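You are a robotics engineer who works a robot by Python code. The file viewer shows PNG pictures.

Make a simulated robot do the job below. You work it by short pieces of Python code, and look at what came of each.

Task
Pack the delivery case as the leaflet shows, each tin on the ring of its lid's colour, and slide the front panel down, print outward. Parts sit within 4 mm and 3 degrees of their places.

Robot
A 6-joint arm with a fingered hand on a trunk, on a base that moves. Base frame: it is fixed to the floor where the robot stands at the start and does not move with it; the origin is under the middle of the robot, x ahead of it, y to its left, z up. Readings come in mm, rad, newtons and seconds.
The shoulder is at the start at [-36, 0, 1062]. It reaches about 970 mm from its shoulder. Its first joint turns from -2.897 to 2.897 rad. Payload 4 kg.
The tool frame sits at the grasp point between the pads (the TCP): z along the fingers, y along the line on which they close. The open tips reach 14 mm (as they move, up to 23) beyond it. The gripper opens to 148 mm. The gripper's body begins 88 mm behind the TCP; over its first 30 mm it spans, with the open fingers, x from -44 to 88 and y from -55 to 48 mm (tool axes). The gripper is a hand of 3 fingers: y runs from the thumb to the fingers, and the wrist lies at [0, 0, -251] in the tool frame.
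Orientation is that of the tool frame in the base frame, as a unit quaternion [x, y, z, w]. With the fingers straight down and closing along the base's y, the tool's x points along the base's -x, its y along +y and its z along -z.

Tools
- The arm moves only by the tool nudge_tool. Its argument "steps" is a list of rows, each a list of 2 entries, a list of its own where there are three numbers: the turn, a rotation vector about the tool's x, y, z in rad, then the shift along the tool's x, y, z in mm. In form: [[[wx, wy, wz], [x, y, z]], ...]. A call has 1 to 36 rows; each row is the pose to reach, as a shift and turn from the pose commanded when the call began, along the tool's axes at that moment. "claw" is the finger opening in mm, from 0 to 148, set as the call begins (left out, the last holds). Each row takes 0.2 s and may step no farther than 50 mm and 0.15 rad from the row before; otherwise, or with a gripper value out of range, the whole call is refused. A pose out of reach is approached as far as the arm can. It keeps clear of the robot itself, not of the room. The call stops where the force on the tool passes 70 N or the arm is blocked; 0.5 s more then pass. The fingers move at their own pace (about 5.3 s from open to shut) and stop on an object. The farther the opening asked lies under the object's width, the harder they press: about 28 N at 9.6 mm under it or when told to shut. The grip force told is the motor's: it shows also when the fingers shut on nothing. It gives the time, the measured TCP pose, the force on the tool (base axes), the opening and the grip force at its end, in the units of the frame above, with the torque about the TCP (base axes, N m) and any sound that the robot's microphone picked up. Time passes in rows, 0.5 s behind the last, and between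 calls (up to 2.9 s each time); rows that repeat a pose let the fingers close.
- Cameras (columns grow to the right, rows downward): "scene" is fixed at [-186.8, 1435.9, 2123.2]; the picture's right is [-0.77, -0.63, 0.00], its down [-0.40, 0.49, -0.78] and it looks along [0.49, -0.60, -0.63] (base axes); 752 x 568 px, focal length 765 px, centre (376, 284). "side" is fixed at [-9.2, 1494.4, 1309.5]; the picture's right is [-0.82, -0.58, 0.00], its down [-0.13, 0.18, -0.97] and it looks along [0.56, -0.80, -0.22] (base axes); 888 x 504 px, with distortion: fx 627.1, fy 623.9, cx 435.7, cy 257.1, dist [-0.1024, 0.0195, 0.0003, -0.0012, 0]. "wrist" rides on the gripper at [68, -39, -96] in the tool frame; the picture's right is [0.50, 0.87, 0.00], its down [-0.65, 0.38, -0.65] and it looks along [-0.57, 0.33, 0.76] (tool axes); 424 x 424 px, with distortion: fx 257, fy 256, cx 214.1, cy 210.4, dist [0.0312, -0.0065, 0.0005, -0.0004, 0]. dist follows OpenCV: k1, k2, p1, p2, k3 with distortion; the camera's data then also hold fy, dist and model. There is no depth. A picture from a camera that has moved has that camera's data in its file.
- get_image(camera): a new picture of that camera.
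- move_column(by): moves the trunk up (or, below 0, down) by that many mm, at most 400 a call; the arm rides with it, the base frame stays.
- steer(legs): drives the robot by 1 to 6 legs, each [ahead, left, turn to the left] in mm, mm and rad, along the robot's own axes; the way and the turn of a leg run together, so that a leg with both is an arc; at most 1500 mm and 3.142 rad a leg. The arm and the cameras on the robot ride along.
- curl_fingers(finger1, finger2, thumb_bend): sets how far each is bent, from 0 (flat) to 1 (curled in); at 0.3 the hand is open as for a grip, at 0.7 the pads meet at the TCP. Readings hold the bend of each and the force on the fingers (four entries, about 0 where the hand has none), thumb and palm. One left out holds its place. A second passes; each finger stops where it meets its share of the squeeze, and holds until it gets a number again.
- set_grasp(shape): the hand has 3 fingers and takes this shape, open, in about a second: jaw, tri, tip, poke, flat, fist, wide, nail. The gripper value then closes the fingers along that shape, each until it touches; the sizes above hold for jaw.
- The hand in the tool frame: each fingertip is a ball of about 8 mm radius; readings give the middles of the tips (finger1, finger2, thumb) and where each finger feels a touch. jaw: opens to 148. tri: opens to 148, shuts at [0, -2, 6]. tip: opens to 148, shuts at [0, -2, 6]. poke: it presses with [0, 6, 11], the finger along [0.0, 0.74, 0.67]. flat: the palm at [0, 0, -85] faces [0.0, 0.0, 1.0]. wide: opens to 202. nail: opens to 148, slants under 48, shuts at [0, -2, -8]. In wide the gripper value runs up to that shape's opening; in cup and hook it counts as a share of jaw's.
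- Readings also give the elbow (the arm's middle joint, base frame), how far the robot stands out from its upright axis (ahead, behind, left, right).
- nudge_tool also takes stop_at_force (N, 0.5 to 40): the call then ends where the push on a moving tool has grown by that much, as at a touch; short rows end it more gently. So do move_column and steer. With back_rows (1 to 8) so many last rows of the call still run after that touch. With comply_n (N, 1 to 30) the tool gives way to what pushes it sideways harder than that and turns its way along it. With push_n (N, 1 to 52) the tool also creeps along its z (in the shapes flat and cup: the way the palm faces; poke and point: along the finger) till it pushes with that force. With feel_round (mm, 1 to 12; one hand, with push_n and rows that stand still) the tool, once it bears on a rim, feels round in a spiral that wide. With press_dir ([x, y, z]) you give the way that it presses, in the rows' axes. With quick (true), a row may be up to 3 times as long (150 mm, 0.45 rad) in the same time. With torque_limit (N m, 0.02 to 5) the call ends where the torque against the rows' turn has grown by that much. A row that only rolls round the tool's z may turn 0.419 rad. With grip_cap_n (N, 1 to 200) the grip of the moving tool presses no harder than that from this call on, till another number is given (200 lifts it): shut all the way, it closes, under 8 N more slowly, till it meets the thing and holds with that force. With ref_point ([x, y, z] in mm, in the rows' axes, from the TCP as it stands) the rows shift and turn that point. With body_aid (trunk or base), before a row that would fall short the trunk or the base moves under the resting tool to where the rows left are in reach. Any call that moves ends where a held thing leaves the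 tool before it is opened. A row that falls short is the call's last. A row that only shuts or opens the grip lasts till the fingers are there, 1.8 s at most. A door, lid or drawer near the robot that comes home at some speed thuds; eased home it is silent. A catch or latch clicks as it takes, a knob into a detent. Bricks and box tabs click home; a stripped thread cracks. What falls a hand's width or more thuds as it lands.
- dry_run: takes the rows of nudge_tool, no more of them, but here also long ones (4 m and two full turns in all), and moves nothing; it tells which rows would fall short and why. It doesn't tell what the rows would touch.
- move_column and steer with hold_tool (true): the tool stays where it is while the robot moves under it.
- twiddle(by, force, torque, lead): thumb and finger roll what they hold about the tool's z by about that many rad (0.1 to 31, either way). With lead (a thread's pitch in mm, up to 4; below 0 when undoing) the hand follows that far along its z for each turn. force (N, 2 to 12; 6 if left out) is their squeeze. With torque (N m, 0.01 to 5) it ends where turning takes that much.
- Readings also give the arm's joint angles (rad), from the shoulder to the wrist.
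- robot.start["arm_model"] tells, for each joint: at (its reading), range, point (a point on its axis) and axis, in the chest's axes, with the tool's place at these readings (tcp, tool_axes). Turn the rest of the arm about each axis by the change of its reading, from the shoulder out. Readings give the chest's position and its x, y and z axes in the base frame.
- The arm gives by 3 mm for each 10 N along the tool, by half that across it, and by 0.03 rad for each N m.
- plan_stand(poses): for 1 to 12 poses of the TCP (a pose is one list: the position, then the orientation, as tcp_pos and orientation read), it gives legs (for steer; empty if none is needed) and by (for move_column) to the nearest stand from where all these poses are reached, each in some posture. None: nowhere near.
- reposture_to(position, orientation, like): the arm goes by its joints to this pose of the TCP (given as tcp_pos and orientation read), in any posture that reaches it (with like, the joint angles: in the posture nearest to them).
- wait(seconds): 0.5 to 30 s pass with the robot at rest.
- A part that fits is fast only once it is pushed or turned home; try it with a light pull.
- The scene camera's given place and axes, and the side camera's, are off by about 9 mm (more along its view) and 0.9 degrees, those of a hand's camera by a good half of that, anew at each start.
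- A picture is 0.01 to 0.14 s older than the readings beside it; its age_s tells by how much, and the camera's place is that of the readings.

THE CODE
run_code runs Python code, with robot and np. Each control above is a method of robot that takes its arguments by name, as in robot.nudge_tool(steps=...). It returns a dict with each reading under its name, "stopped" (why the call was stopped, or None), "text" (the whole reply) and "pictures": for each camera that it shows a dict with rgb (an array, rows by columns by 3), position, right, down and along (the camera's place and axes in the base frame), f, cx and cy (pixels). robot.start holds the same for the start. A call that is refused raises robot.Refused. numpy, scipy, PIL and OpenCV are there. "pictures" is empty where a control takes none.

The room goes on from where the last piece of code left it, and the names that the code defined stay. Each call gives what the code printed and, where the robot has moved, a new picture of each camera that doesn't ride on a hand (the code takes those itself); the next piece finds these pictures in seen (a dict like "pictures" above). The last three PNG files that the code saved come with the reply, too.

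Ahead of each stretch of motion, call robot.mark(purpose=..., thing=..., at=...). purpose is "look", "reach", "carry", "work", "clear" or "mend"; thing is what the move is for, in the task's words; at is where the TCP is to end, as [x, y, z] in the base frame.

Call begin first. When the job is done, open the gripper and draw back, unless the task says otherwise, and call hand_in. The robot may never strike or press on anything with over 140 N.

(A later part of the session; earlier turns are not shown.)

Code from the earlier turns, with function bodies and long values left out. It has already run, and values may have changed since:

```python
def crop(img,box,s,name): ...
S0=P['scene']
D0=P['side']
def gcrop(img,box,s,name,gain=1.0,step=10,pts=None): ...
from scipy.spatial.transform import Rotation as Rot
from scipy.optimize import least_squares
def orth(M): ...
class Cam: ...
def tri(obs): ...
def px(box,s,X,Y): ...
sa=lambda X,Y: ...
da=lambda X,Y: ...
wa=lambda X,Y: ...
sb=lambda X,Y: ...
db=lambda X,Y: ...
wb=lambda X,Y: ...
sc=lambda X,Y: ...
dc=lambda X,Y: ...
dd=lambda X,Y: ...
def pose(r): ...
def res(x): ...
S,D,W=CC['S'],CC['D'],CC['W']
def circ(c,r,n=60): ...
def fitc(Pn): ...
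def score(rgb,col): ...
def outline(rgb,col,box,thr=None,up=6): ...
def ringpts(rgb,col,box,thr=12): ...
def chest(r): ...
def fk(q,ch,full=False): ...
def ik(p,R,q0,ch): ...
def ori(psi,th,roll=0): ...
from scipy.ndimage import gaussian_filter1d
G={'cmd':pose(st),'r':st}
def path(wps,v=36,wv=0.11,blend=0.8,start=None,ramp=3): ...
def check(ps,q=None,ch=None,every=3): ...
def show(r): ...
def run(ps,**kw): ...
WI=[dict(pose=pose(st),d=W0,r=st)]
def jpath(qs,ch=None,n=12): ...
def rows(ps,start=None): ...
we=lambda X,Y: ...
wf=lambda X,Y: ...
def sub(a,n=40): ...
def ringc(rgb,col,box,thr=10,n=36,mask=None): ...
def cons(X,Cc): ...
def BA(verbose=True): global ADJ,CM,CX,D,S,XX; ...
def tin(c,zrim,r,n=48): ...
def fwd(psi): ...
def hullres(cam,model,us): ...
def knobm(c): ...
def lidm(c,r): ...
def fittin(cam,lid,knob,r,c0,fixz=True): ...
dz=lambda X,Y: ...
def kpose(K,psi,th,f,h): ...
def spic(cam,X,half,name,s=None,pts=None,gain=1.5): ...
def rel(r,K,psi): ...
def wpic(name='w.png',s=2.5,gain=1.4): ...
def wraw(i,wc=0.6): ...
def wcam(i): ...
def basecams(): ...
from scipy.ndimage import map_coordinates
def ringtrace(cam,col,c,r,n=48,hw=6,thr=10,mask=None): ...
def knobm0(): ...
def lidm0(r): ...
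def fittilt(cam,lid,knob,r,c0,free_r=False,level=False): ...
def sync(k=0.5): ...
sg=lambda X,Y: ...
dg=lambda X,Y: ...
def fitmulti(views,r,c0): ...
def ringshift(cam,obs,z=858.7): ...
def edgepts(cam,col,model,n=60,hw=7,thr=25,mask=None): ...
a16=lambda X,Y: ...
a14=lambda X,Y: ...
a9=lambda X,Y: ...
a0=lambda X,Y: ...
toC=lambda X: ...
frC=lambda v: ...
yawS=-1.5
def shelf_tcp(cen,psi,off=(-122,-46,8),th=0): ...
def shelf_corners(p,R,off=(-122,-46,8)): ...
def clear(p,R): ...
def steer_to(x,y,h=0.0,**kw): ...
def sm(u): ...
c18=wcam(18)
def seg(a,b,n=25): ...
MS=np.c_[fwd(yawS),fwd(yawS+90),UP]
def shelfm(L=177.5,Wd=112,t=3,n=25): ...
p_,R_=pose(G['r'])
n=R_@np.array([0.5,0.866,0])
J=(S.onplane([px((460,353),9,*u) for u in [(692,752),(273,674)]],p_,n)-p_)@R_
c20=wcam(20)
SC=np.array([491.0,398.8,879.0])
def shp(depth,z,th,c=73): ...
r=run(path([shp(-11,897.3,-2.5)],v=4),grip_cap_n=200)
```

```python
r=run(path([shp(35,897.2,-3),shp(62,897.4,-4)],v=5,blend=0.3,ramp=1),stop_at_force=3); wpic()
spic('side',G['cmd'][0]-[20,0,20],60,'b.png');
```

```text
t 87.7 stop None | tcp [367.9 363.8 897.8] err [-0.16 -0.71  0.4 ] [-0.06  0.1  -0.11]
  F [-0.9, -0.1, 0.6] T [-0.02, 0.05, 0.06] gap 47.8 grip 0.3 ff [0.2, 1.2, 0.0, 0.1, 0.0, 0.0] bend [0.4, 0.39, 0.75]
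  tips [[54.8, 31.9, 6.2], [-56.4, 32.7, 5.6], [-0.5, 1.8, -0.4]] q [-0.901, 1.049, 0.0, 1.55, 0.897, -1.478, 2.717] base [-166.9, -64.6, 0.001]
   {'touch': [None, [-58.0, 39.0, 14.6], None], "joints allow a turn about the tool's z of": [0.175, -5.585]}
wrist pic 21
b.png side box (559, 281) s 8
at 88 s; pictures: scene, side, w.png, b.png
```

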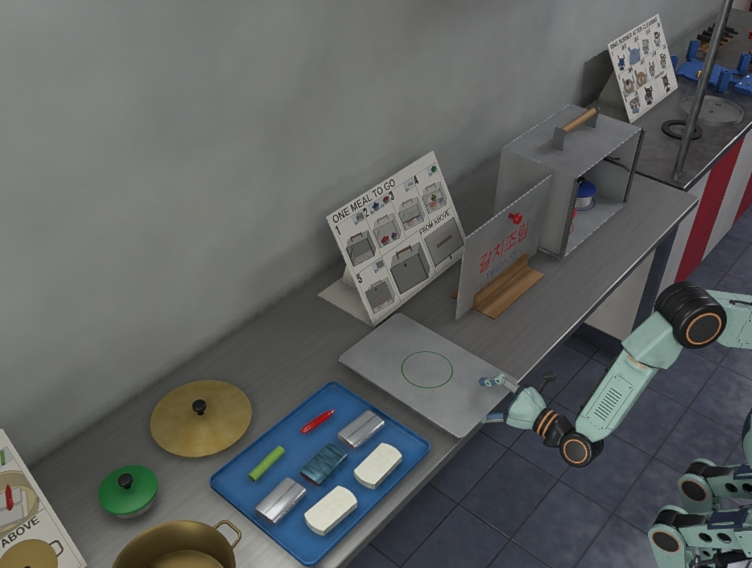

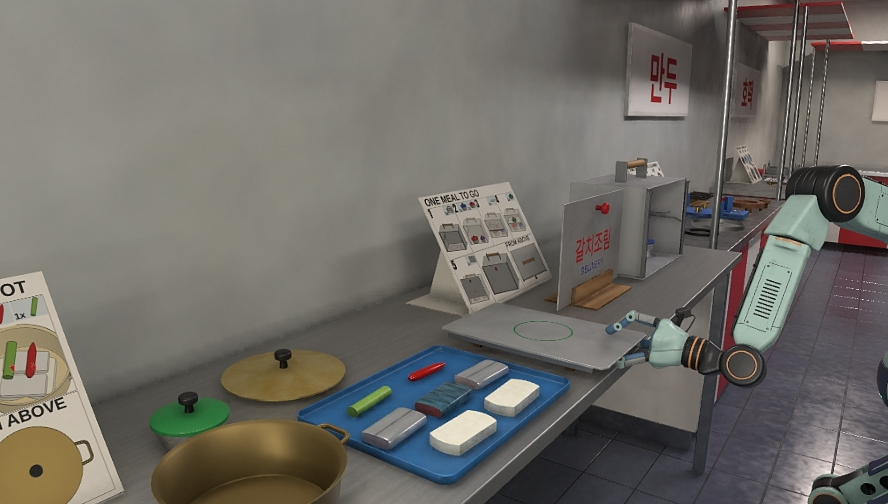

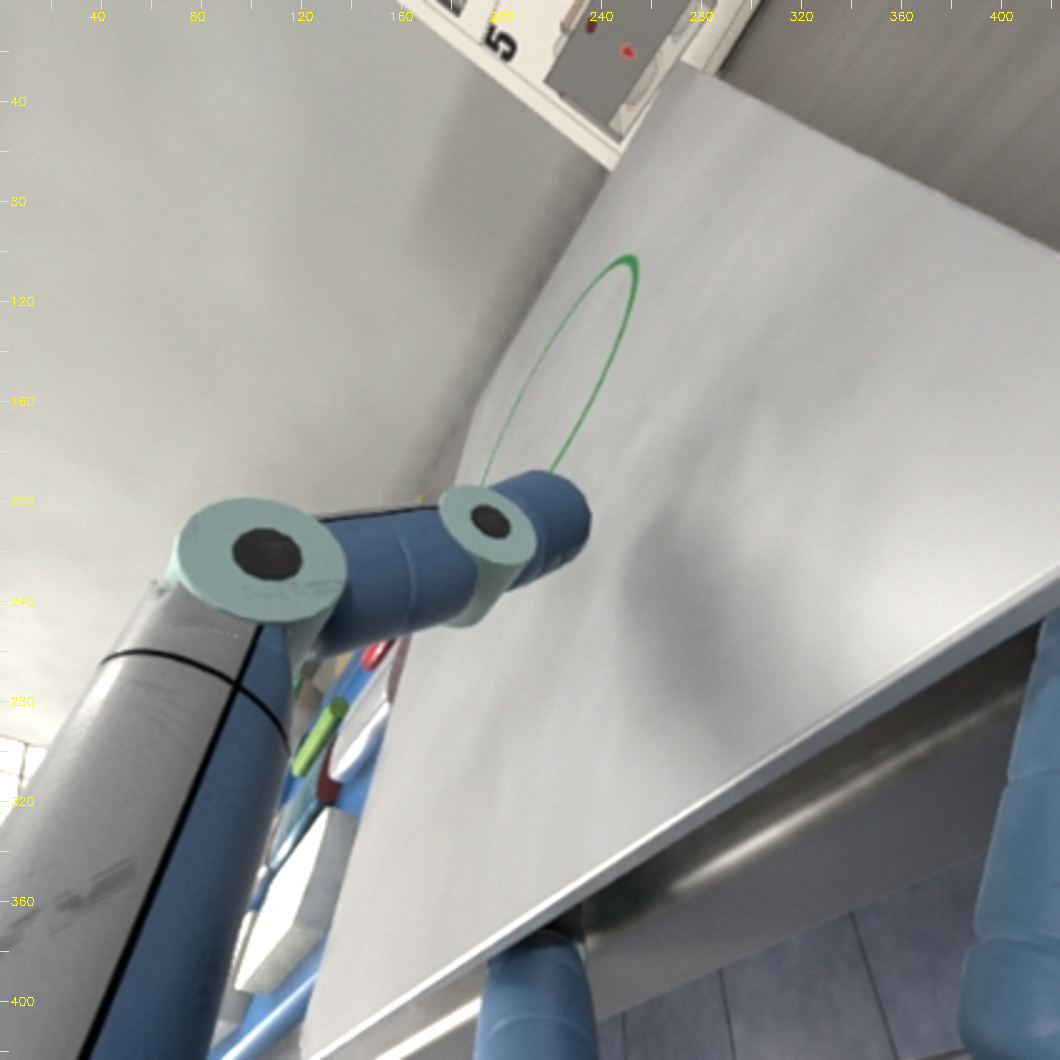

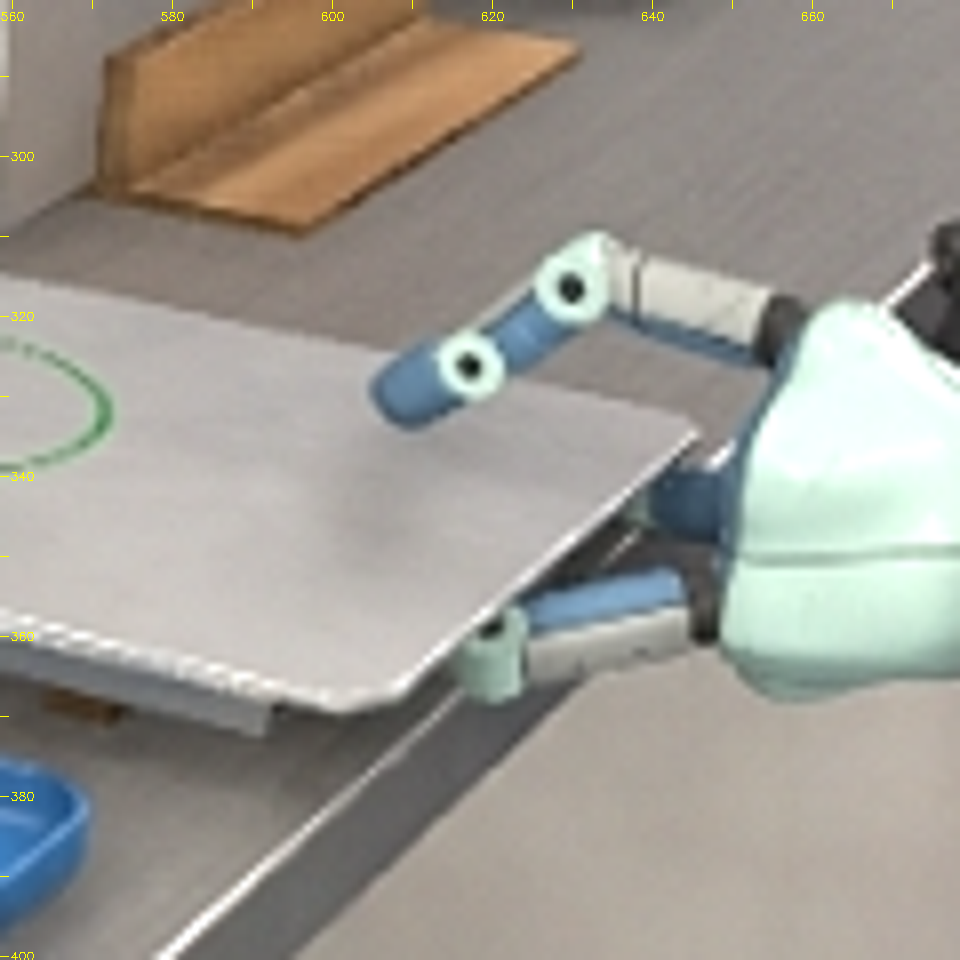

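```python
S3=seen['scene'];D3=seen['side']; c21=wcam(21)
def withimg(c,d):
    import copy; c=copy.copy(c); c.rgb=d['rgb']; return c
for c_ in (withimg(S,S3),withimg(D,D3),withimg(S,S0),withimg(D,D0)):
    u=ringtrace(c_,'g',CX['ring_g'][:3],57.4,n=60,hw=4,thr=6); print(len(u),fitc(c_.onz(u,880.3)))
print(c21.onz([wf(1058,566),wf(700,802),wf(310,1055),wf(1058,255),wf(690,62),wf(300,1040),wf(470,420)],879))
a=np.concatenate([D0['rgb'][330:385,440:620],D3['rgb'][330:385,440:620]],0); gcrop(a,(0,0,180,110),7,'a.png',1.8)
```

```text
60 (array([494.02, 398.34]), np.float64(57.56045456975098), np.float64(0.16440066346163593))
60 (array([494.46, 398.42]), np.float64(57.27492254907161), np.float64(0.5467831414877053))
60 (array([492.23, 398.43]), np.float64(57.51223822878324), np.float64(0.20131861942916585))
58 (array([492.48, 398.25]), np.float64(57.181877335758465), np.float64(0.5998210334988868))
[[313.94 311.36 879.  ]
 [314.65 354.38 879.  ]
 [320.14 500.87 879.  ]
 [342.64 293.31 879.  ]
 [629.48 284.38 879.  ]
 [325.95 515.08 879.  ]
 [668.09 513.83 879.  ]]
at 88 s; pictures: a.png
```

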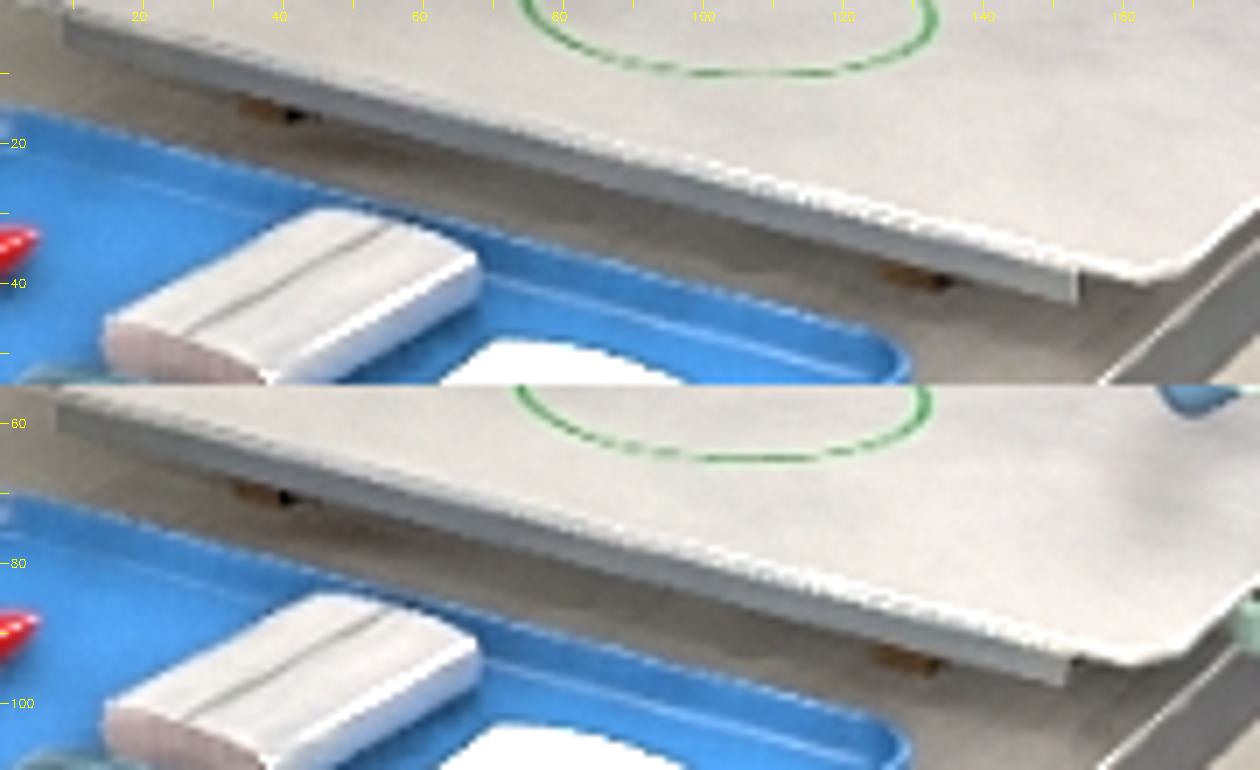

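```python
r=run([shp(61.3,898.7,-4.2),shp(61,900.2,-4.5)])
r=robot.curl_fingers(thumb_bend=1.0); G['r']=r; show(r)
r=robot.wait(seconds=0.7); G['r']=r; show(r); wpic()
spic('side',np.array([440,400,880]),130,'b.png',s=4);
```

```text
t 88.6 stop None | tcp [366.8 362.9 901.2] err [-0.26 -1.63  1.  ] [ 0.01 -0.15 -0.16]
  F [0.3, 0.3, -0.3] T [0.04, 0.0, 0.01] gap 47.8 grip 0.9 ff [1.0, 0.3, 0.0, 0.0, 0.0, 0.0] bend [0.4, 0.39, 0.75]
  tips [[54.0, 33.1, 6.0], [-56.4, 32.7, 5.6], [-0.5, 1.8, -0.4]] q [-0.901, 1.051, 0.0, 1.55, 0.894, -1.491, 2.719] base [-166.9, -64.6, 0.001]
   {'touch': [[55.2, 24.9, 6.8], [-56.9, 25.4, 7.7], None], "joints allow a turn about the tool's z of": [0.175, -5.585]}
t 89.9 stop None | tcp [365.9 362.7 904.8] err [-1.16 -1.83  4.6 ] [-0.06 -0.54 -0.11]
  F [-1.5, 0.1, 7.2] T [-0.04, 0.03, 0.11] gap 47.7 grip 31.4 ff [13.3, 14.5, 0.0, 0.0, 35.4, 0.0] bend [0.39, 0.38, 0.91]
  tips [[56.1, 35.3, 6.4], [-56.7, 36.1, 6.6], [0.4, 17.6, -16.1]] q [-0.901, 1.047, 0.0, 1.553, 0.89, -1.494, 2.719] base [-167.0, -64.6, 0.001]
   {'mean force': [0.45, 0.01, 4.9], 'touch': [[56.3, 29.0, 6.7], [-57.0, 28.9, 7.5], [0.0, 23.9, -10.5]]}
t 90.6 stop None | tcp [365.2 364.9 904.2] err [-1.86  0.37  4.  ] [-0.06 -0.31 -0.11]
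  F [-1.9, -0.5, 6.9] T [-0.06, 0.04, 0.09] gap 47.7 grip 30.9 ff [13.6, 14.1, 0.1, 0.0, 34.4, 0.0] bend [0.39, 0.38, 0.91]
  tips [[55.9, 33.7, 6.6], [-56.2, 35.1, 7.3], [-0.2, 16.7, -16.4]] q [-0.901, 1.045, 0.0, 1.555, 0.89, -1.491, 2.719] base [-166.9, -64.6, 0.001]
   {'mean force': [-1.63, 0.2, 6.86], 'touch': [[55.7, 28.9, 7.1], [-57.1, 28.9, 8.2], [-0.3, 23.1, -10.9]]}
wrist pic 22
b.png side box (437, 206) s 4
at 91 s; pictures: scene, side, w.png, b.png
```

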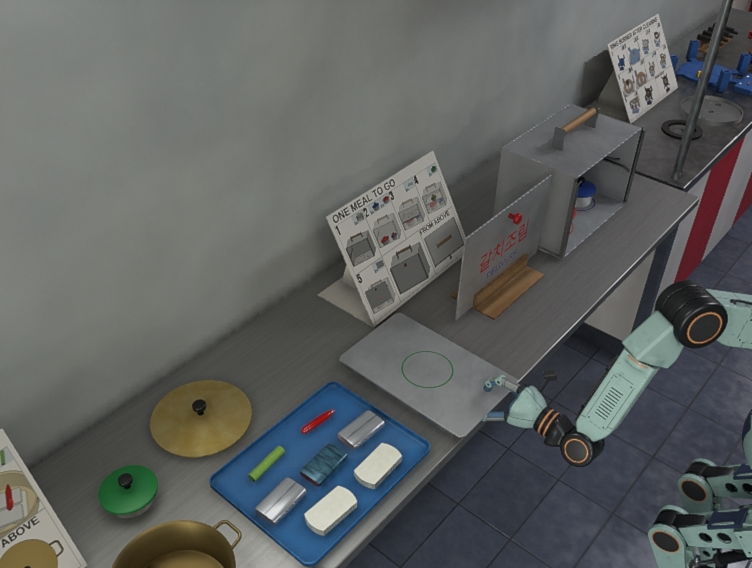

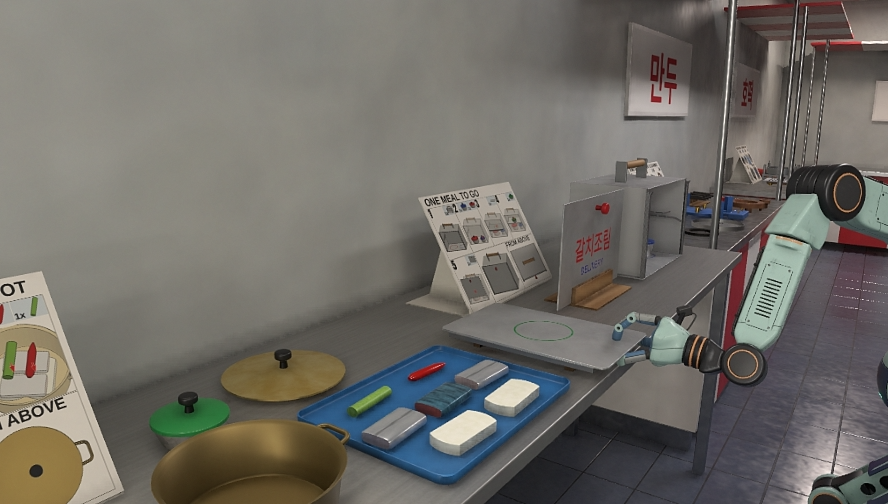

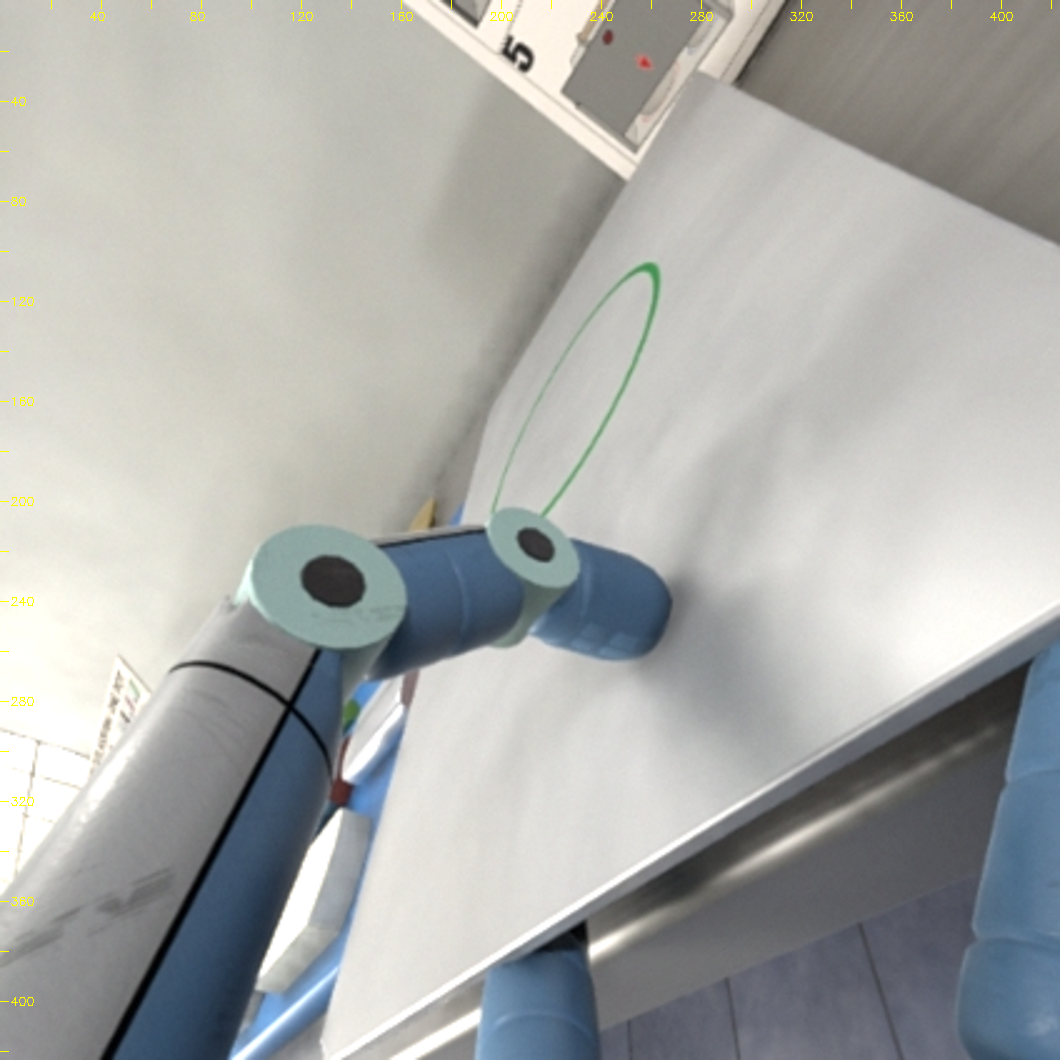

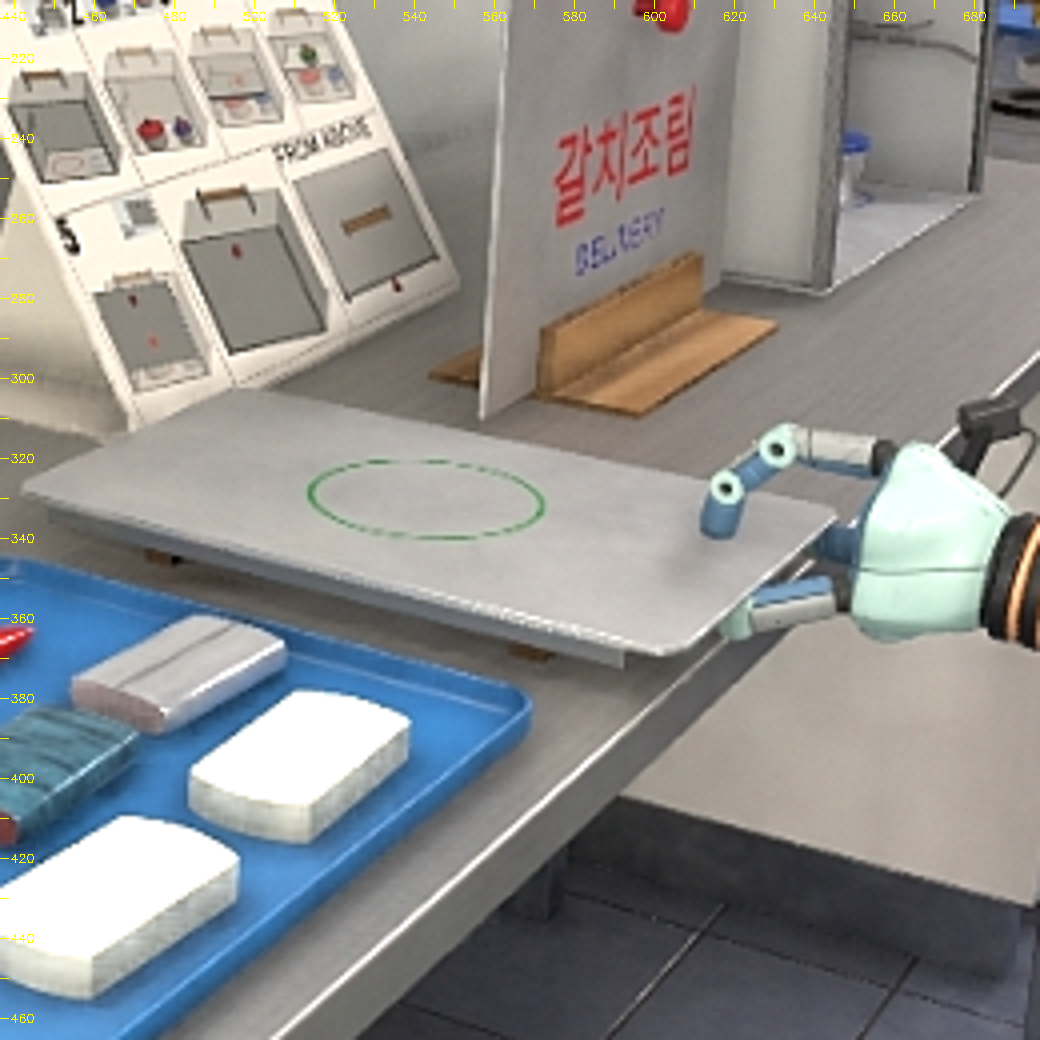

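```python
robot.mark(purpose='carry',thing='shelf',at=[408,-275,1005])
r=run([shp(61,z,-4.5) for z in (902,904,906,908,910,912,914,916)]); wpic()
spic('side',np.array([480,400,880]),130,'b.png',s=4);
```

```text
t 92.5 stop None | tcp [365.8 363.9 916. ] err [-1.26 -0.63  0.  ] [-0.04 -0.09 -0.34]
  F [-1.0, 0.8, -2.9] T [-0.08, 0.16, -0.01] gap 47.8 grip 28.8 ff [15.1, 15.1, 0.1, 0.0, 27.9, 0.1] bend [0.38, 0.37, 0.94]
  tips [[56.1, 36.3, 7.0], [-57.6, 37.3, 5.6], [0.1, 19.4, -18.0]] q [-0.904, 1.014, 0.0, 1.571, 0.897, -1.482, 2.705] base [-166.9, -64.6, 0.001]
   {'touch': [[55.9, 31.9, 6.7], [-57.6, 31.5, 7.2], [0.5, 25.9, -13.0]], "joints allow a turn about the tool's z of": [0.175, -5.585]}
wrist pic 23
b.png side box (419, 202) s 4
at 93 s; pictures: scene, side, w.png, b.png
```

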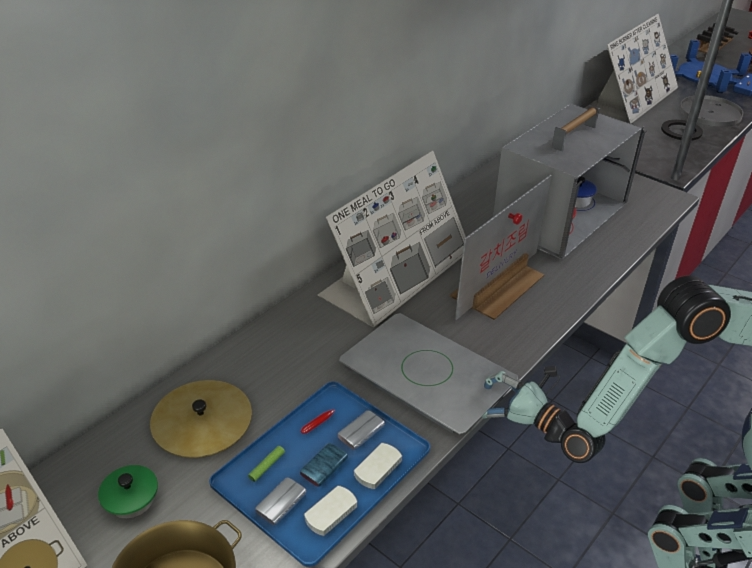

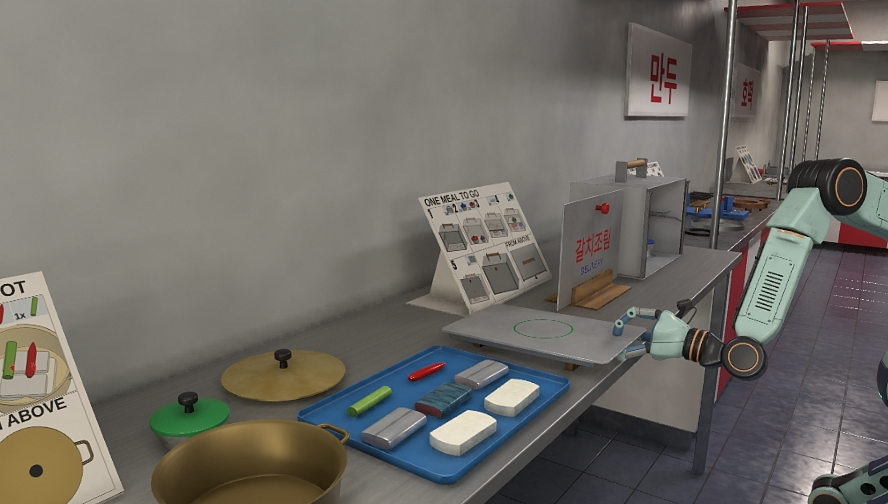

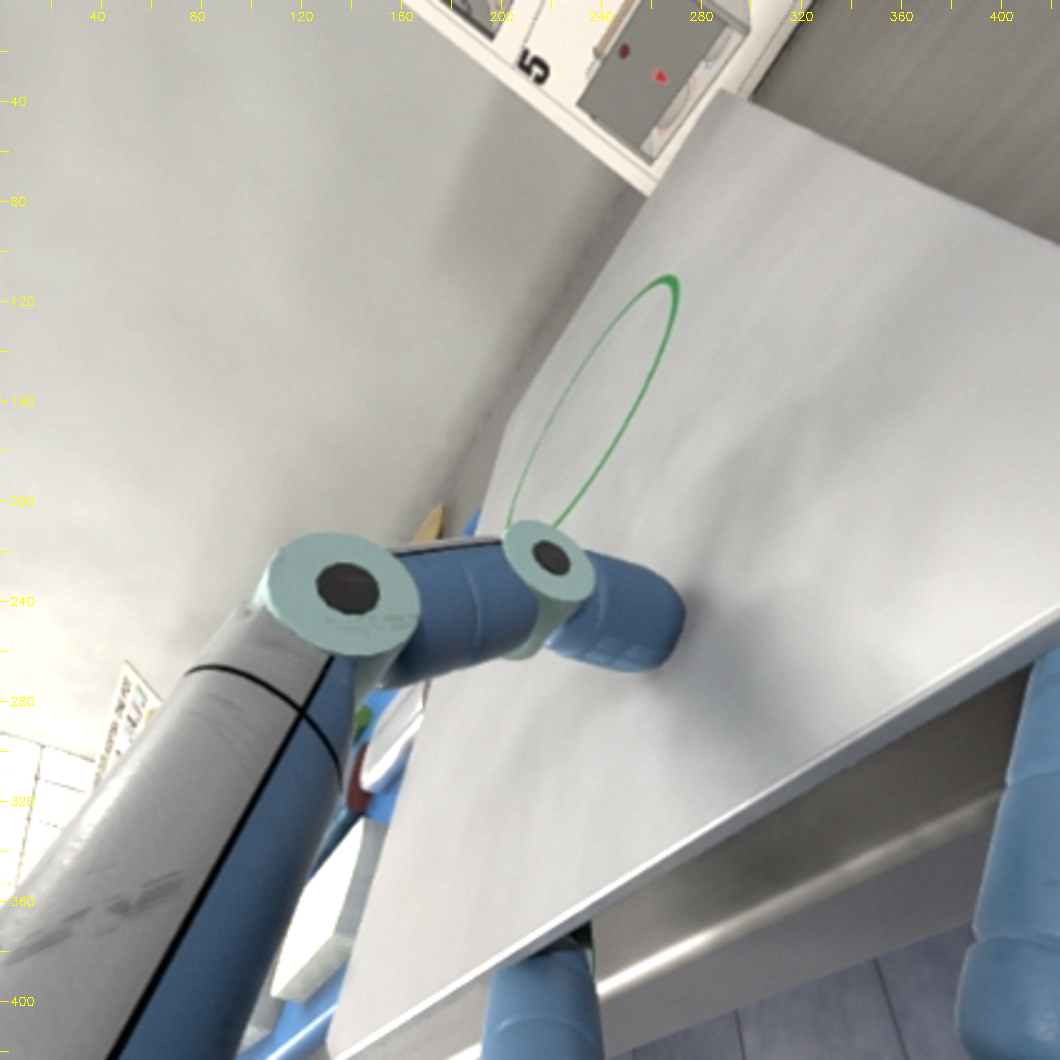

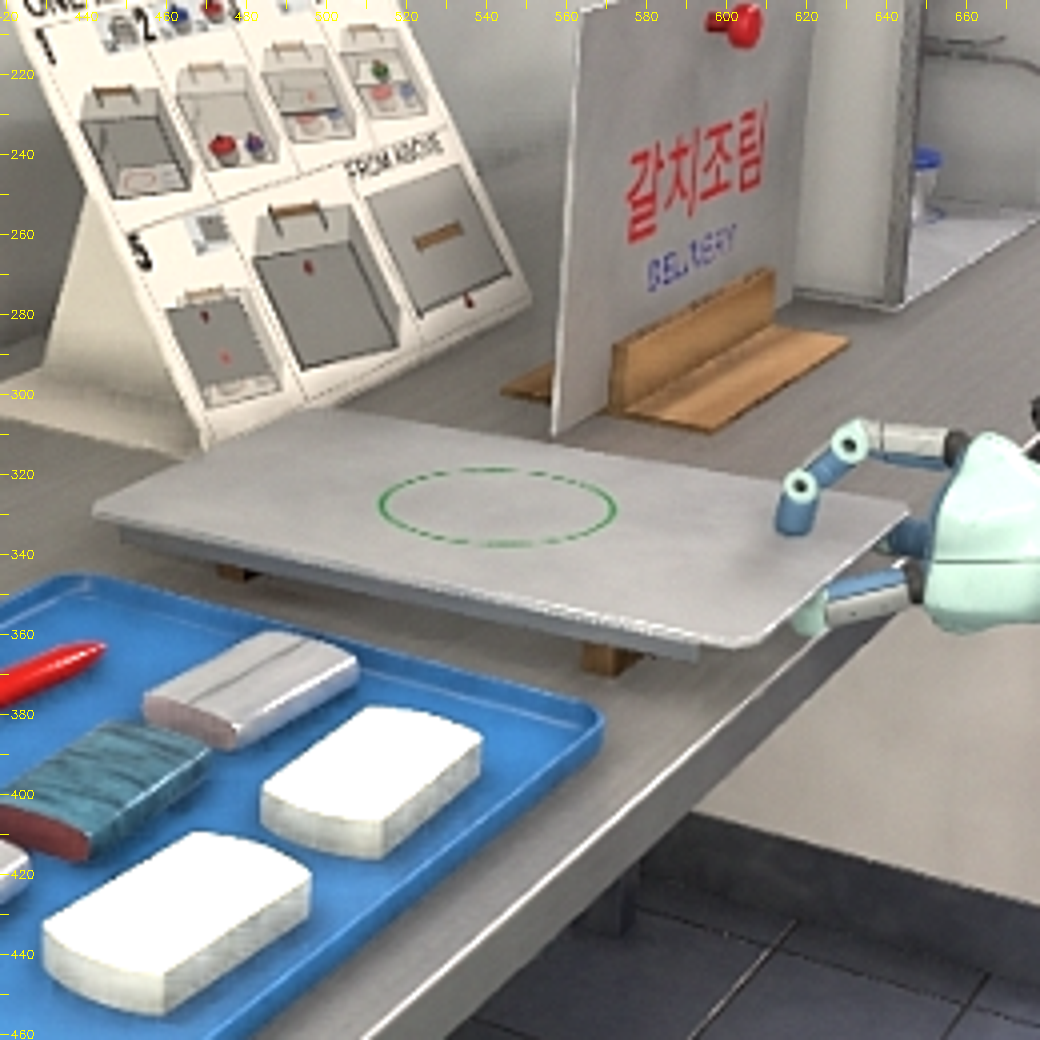

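```python
r=run(path([shp(52,950,-7)],v=7)); wpic()
def gray(c): return c.rgb.astype(float).mean(2)
def linepts(cam,A,B,n=12,hw=5,sign=0,thr=4,mask=None):
    g_=gray(cam); Pn=np.linspace(A,B,n); a=cam.proj(Pn); t=cam.proj(Pn+(np.array(B)-A)*1e-3)-a; t/=np.linalg.norm(t,axis=1)[:,None]; out=[]; s_=np.arange(-hw,hw+.01,.25); H,W_=g_.shape
    for p,tt in zip(a,t):
        d=np.array([tt[1],-tt[0]]); q=p+s_[:,None]*d
        if q.min()<2 or q[:,0].max()>W_-3 or q[:,1].max()>H-3: continue
        v=np.mean([map_coordinates(g_,[q[:,1]+k*tt[1],q[:,0]+k*tt[0]],order=1) for k in (-2,-1,0,1,2)],axis=0); g=gaussian_filter1d(v,2,order=1)*4
        g=np.abs(g) if sign==0 else np.clip(g*sign,0,None); i=np.argmax(g)
        if g[i]<thr or i<2 or i>len(g)-3: continue
        lo,hi=max(0,i-4),i+5; w_=np.clip(g[lo:hi]-0.5*g[i],0,None); u=p+d*(s_[lo:hi]@w_)/w_.sum()
        if mask is None or mask(u): out.append(u)
    return np.array(out)
def ringtrace3(cam,col,c,R,r,n=48,hw=6,thr=6):
    import copy; c2=copy.copy(cam); c2.p=R.T@(cam.p-c); c2.R=R.T@cam.R; return ringtrace(c2,col,np.zeros(3),r,n,hw,thr)
def ringres(cam,us,c,R,r):
    Q=(cam.onplane(us,c,R[:,2])-c)@R; v=Q/np.linalg.norm(Q,axis=1)[:,None]; a=cam.proj(c+v*r@R.T); t=cam.proj(c+(v*r+0.1*np.c_[-v[:,1],v[:,0],0*v[:,0]])@R.T)-a; t/=np.linalg.norm(t,axis=1)[:,None]
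    return (us-a)[:,0]*t[:,1]-(us-a)[:,1]*t[:,0]
def lineres(cam,us,A,B):
    n=np.cross(A-cam.p,B-cam.p); n/=np.linalg.norm(n); return cam.ray(np.array(us))@n*cam.K[0,0]
def fixedcams(): return withimg(S,robot.get_image(camera='scene')['pictures']['scene']),withimg(D,robot.get_image(camera='side')['pictures']['side'])
Sn,Dn=fixedcams(); c24=wcam(len(WI)-1)
cen=np.array([484,399,922.])
gcrop(Dn.rgb,(420,250,680,400),4.5,'b.png',1.5,pts=Dn.proj(cen+np.r_[shelfm(),circ([0,0,0],57.4,30)]@MS.T))
gcrop(Sn.rgb,(320,280,560,450),4.5,'a.png',1.5,pts=Sn.proj(cen+np.r_[shelfm(),circ([0,0,0],57.4,30)]@MS.T))
```

```text
t 94.8 stop None | tcp [357.9 364.8 949.9] err [-0.16  0.03 -0.1 ] [-0.19 -0.17 -0.06]
  F [0.3, 0.1, -3.9] T [-0.11, 0.4, -0.01] gap 47.5 grip 27.1 ff [13.8, 14.9, 0.0, 0.0, 25.5, 0.0] bend [0.39, 0.37, 0.93]
  tips [[55.2, 35.9, 5.9], [-57.6, 37.3, 5.6], [0.1, 18.3, -16.9]] q [-0.922, 0.958, 0.0, 1.616, 0.894, -1.52, 2.691] base [-166.9, -64.6, 0.001]
   {'touch': [[54.2, 31.9, 6.9], [-58.2, 32.4, 5.7], [1.2, 25.2, -11.9]], "joints allow a turn about the tool's z of": [0.175, -5.585]}
wrist pic 24
at 95 s; pictures: scene, side, w.png, b.png, a.png
```

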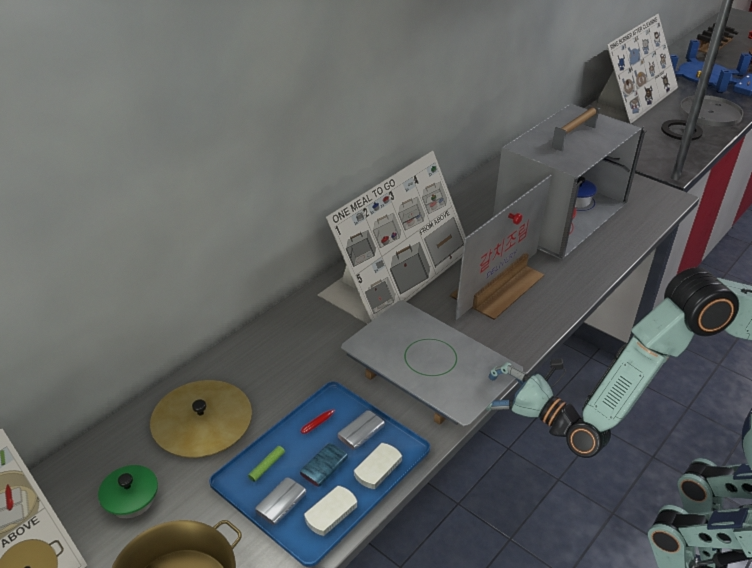

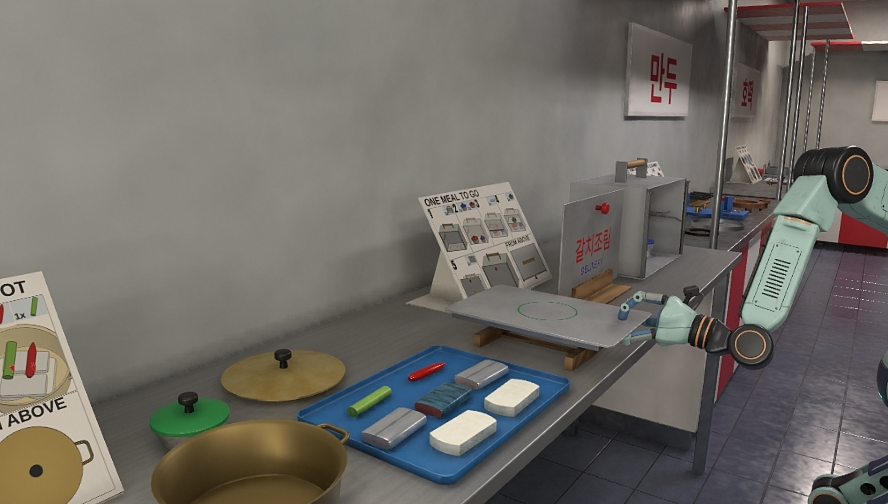

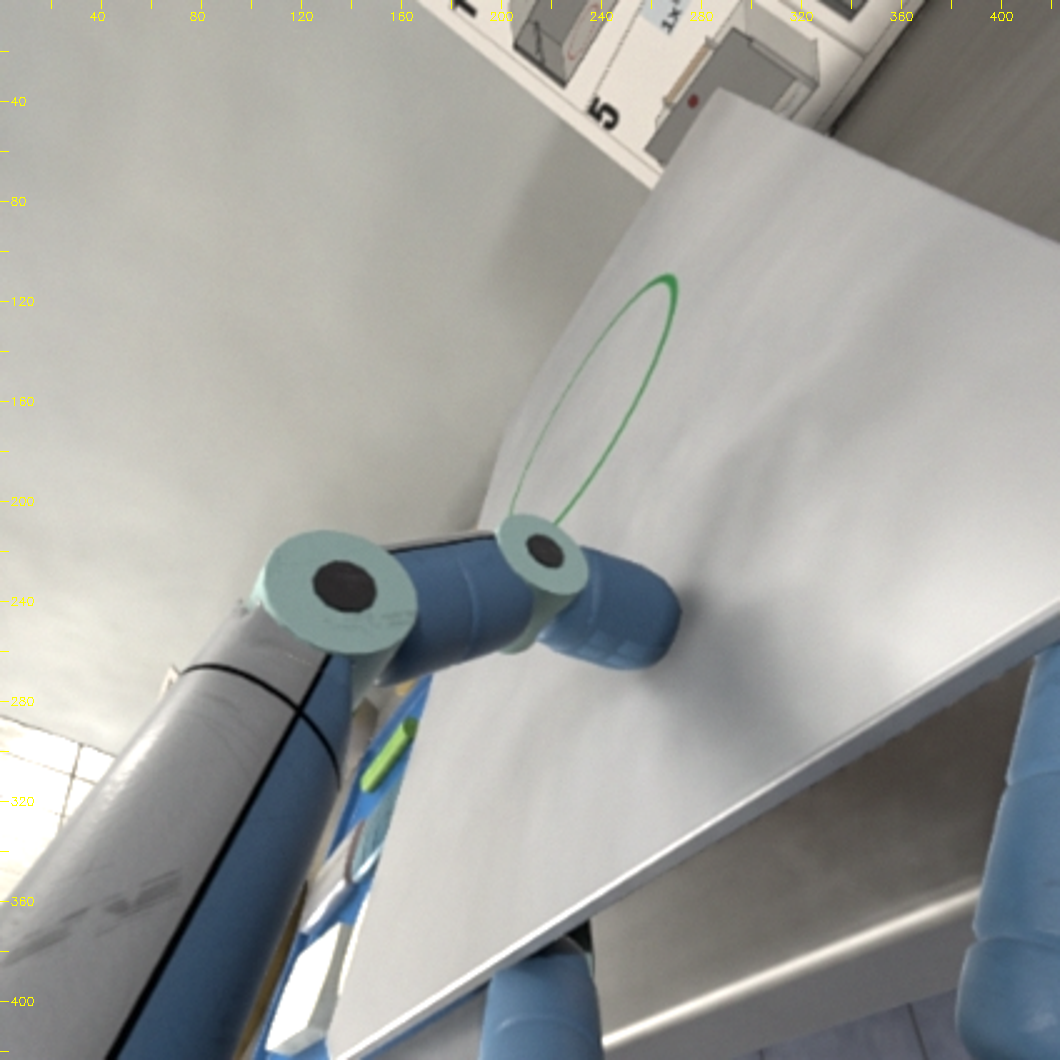

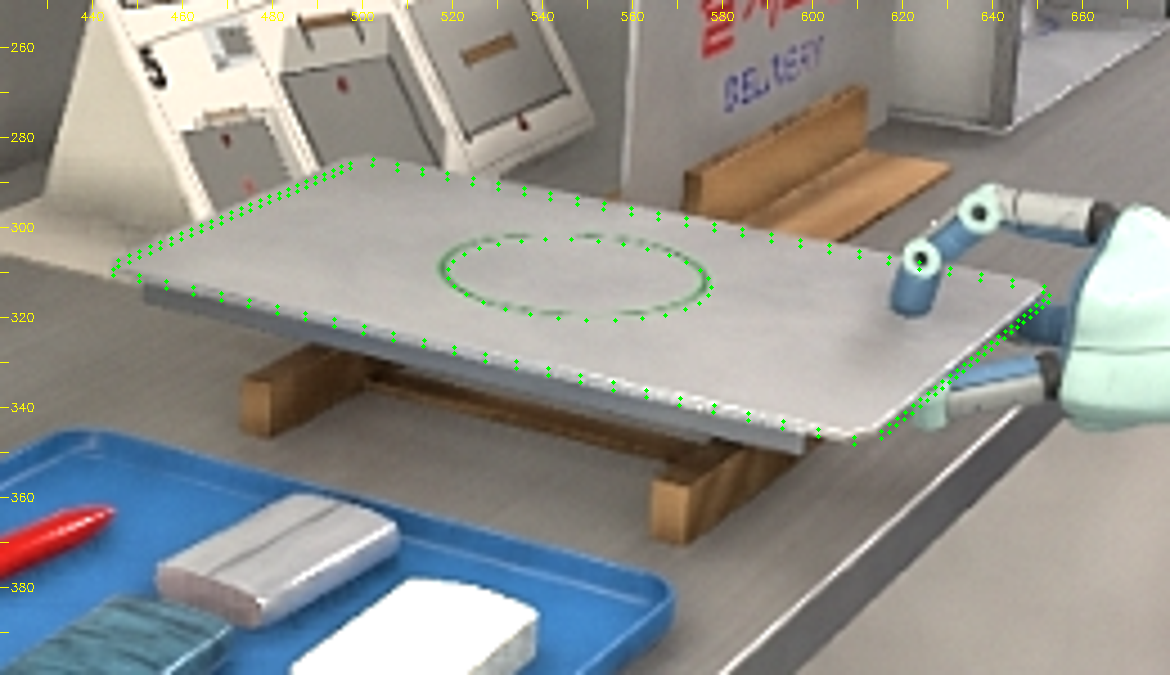

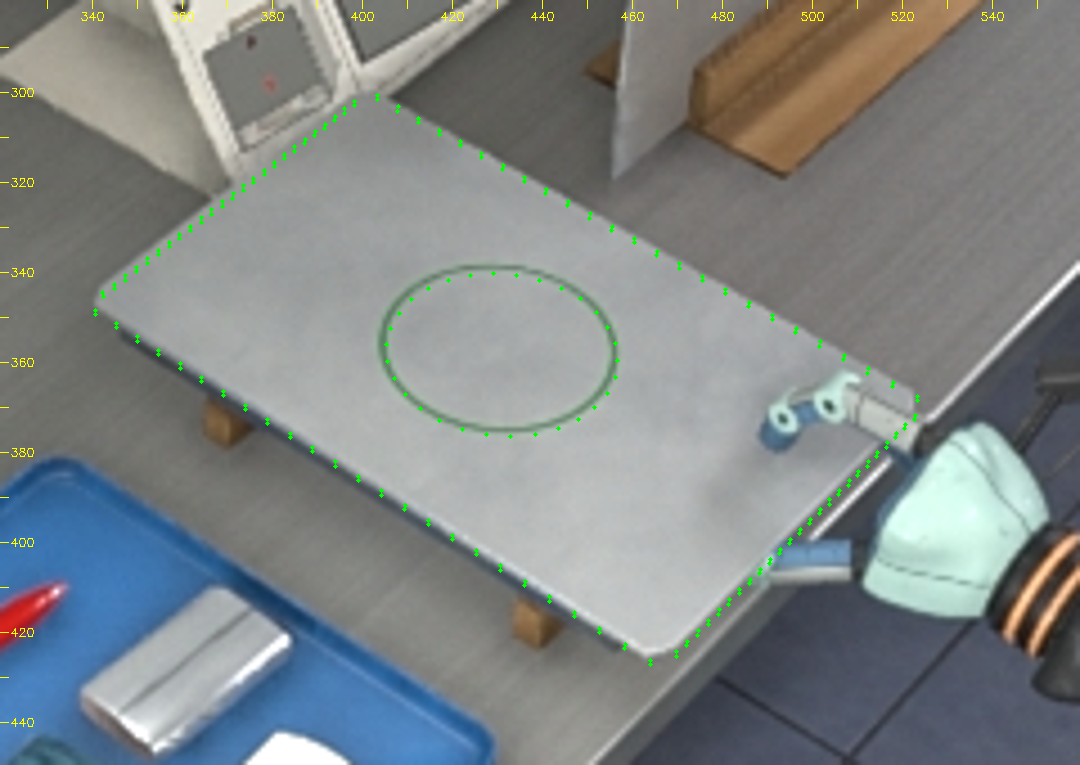

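```python
DIM=[177.0,110.5]
def sedges(L,Wd): return {'near':([-L,-95,0],[-L,95,0]),'far':([L,-95,0],[L,95,0]),'right':([-165,-Wd,0],[165,-Wd,0]),'left':([-165,Wd,0],[165,Wd,0])}
def notthumb(u): return not (u[0]<280 and 198<u[1]<280)
def shelfobs(cam,c,R,wrist=True,hw=6,edges=('near','far','right','left')):
    o={'ring':ringtrace3(cam,'g',c,R,57.4,n=60,hw=hw,thr=6)}
    for k,(A,B) in sedges(*DIM).items():
        if k in edges: o[k]=linepts(cam,c+R@A,c+R@B,n=24,hw=hw,thr=1.5,mask=notthumb if wrist else None,sign=(1 if (k=='near' and wrist) else 0)*-1)
    return o
def shelffit(views,c,R,freedim=False,touch=None):
    def unp(x): return c+x[:3],Rot.from_rotvec(x[3:6]/200).as_matrix()@R,(DIM[0]+x[6],DIM[1]+x[7])
    def f(x,rep=False):
        c_,R_,dm=unp(x); r=[x[6:8]*(0.01 if freedim else 30)]
        for cam,o in views:
            for k,u in o.items():
                if len(u)<2: continue
                e=ringres(cam,u,c_,R_,57.4) if k=='ring' else lineres(cam,u,*[c_+R_@v for v in sedges(*dm)[k]])
                r.append(e)
                if rep: print(k,len(u),'%.2f/%.2f'%(np.median(e),np.median(np.abs(e))),end='; ')
            if rep: print()
        return np.concatenate(r)
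    s=least_squares(f,np.zeros(8),loss='cauchy',f_scale=0.5); f(s.x,True); return unp(s.x)
def ang(R): return Rot.from_matrix(R).as_euler('ZYX',degrees=True)
c_,R_=np.array([493.5,398.6,879.5]),MS
for it in range(2):
    V=[(c21,shelfobs(c21,c_,R_))]+[(k,shelfobs(k,c_,R_,False,3,('far','right'))) for k in (withimg(S,S3),withimg(D,D3))]
    c_,R_,dm=shelffit(V,c_,R_,True)
print('on rest',c_,ang(R_),dm)
c2_,R2_,_=shelffit(V[:1],c_,R_); print('wrist only',c2_,ang(R2_))
c_,R_=np.array([486,399,923.5]),MS
for it in range(3):
    V=[(c24,shelfobs(c24,c_,R_))]+[(k,shelfobs(k,c_,R_,False,3,('far','right'))) for k in (Sn,Dn)]
    c_,R_,dm=shelffit(V,c_,R_,True)
print('in hand',c_,ang(R_),dm)
c2_,R2_,_=shelffit(V[:1],c_,R_); print('wrist only',c2_,ang(R2_))
gcrop(c24.rgb,(100,0,424,424),2.6,'a.png',1.3,pts=np.concatenate([u for u in V[0][1].values() if len(u)]))
```

```text
ring 35 -0.08/0.12; near 20 -0.14/0.16; far 24 -0.09/0.14; right 22 -0.00/0.08; left 14 -0.10/0.17; 
ring 60 -0.03/0.24; far 24 -0.13/0.13; right 24 0.30/0.31; 
ring 56 0.07/0.27; far 24 -0.24/0.25; right 24 -0.14/0.14; 
ring 36 -0.01/0.13; near 20 -0.22/0.24; far 24 -0.10/0.14; right 22 0.00/0.07; left 14 -0.10/0.16; 
ring 60 -0.01/0.26; far 24 -0.13/0.13; right 24 0.30/0.30; 
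ring 57 0.05/0.26; far 24 -0.22/0.23; right 24 -0.14/0.15; 
on rest [493.28 398.9  880.14] [-1.57  0.06 -0.17] (np.float64(178.86706486748358), np.float64(109.70182875100505))
ring 36 -0.17/0.21; near 20 -0.06/0.13; far 24 -0.07/0.20; right 22 -0.05/0.09; left 14 0.10/0.12; 
wrist only [491.62 399.75 880.21] [-1.58 -0.07 -0.31]
ring 43 -0.17/0.20; near 21 -0.16/0.21; far 24 -0.14/0.14; right 22 -0.01/0.07; left 14 -0.06/0.20; 
ring 59 -0.06/0.32; far 24 -0.20/0.22; right 24 0.24/0.24; 
ring 49 0.04/0.27; far 24 -0.19/0.20; right 24 -0.09/0.15; 
ring 43 -0.13/0.27; near 13 -1.54/1.54; far 24 -0.14/0.14; right 22 -0.04/0.06; left 14 -0.05/0.18; 
ring 60 -0.03/0.20; far 24 -0.12/0.13; right 24 0.26/0.26; 
ring 51 0.06/0.21; far 24 -0.13/0.14; right 24 -0.06/0.13; 
ring 41 -0.11/0.27; near 8 -1.76/1.76; far 24 -0.13/0.13; right 22 -0.05/0.05; left 14 -0.04/0.21; 
ring 60 -0.03/0.17; far 24 -0.10/0.11; right 24 0.26/0.26; 
ring 51 0.07/0.19; far 24 -0.11/0.11; right 24 -0.05/0.12; 
in hand [486.68 398.35 923.56] [-1.47  0.12 -0.4 ] (np.float64(178.77282510533135), np.float64(110.09691946936967))
ring 41 -0.27/0.30; near 8 -0.17/0.20; far 24 -0.08/0.09; right 22 -0.10/0.11; left 14 0.15/0.27; 
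wrist only [483.59 398.92 923.91] [-1.47  0.06 -0.59]
at 95 s; pictures: a.png
```

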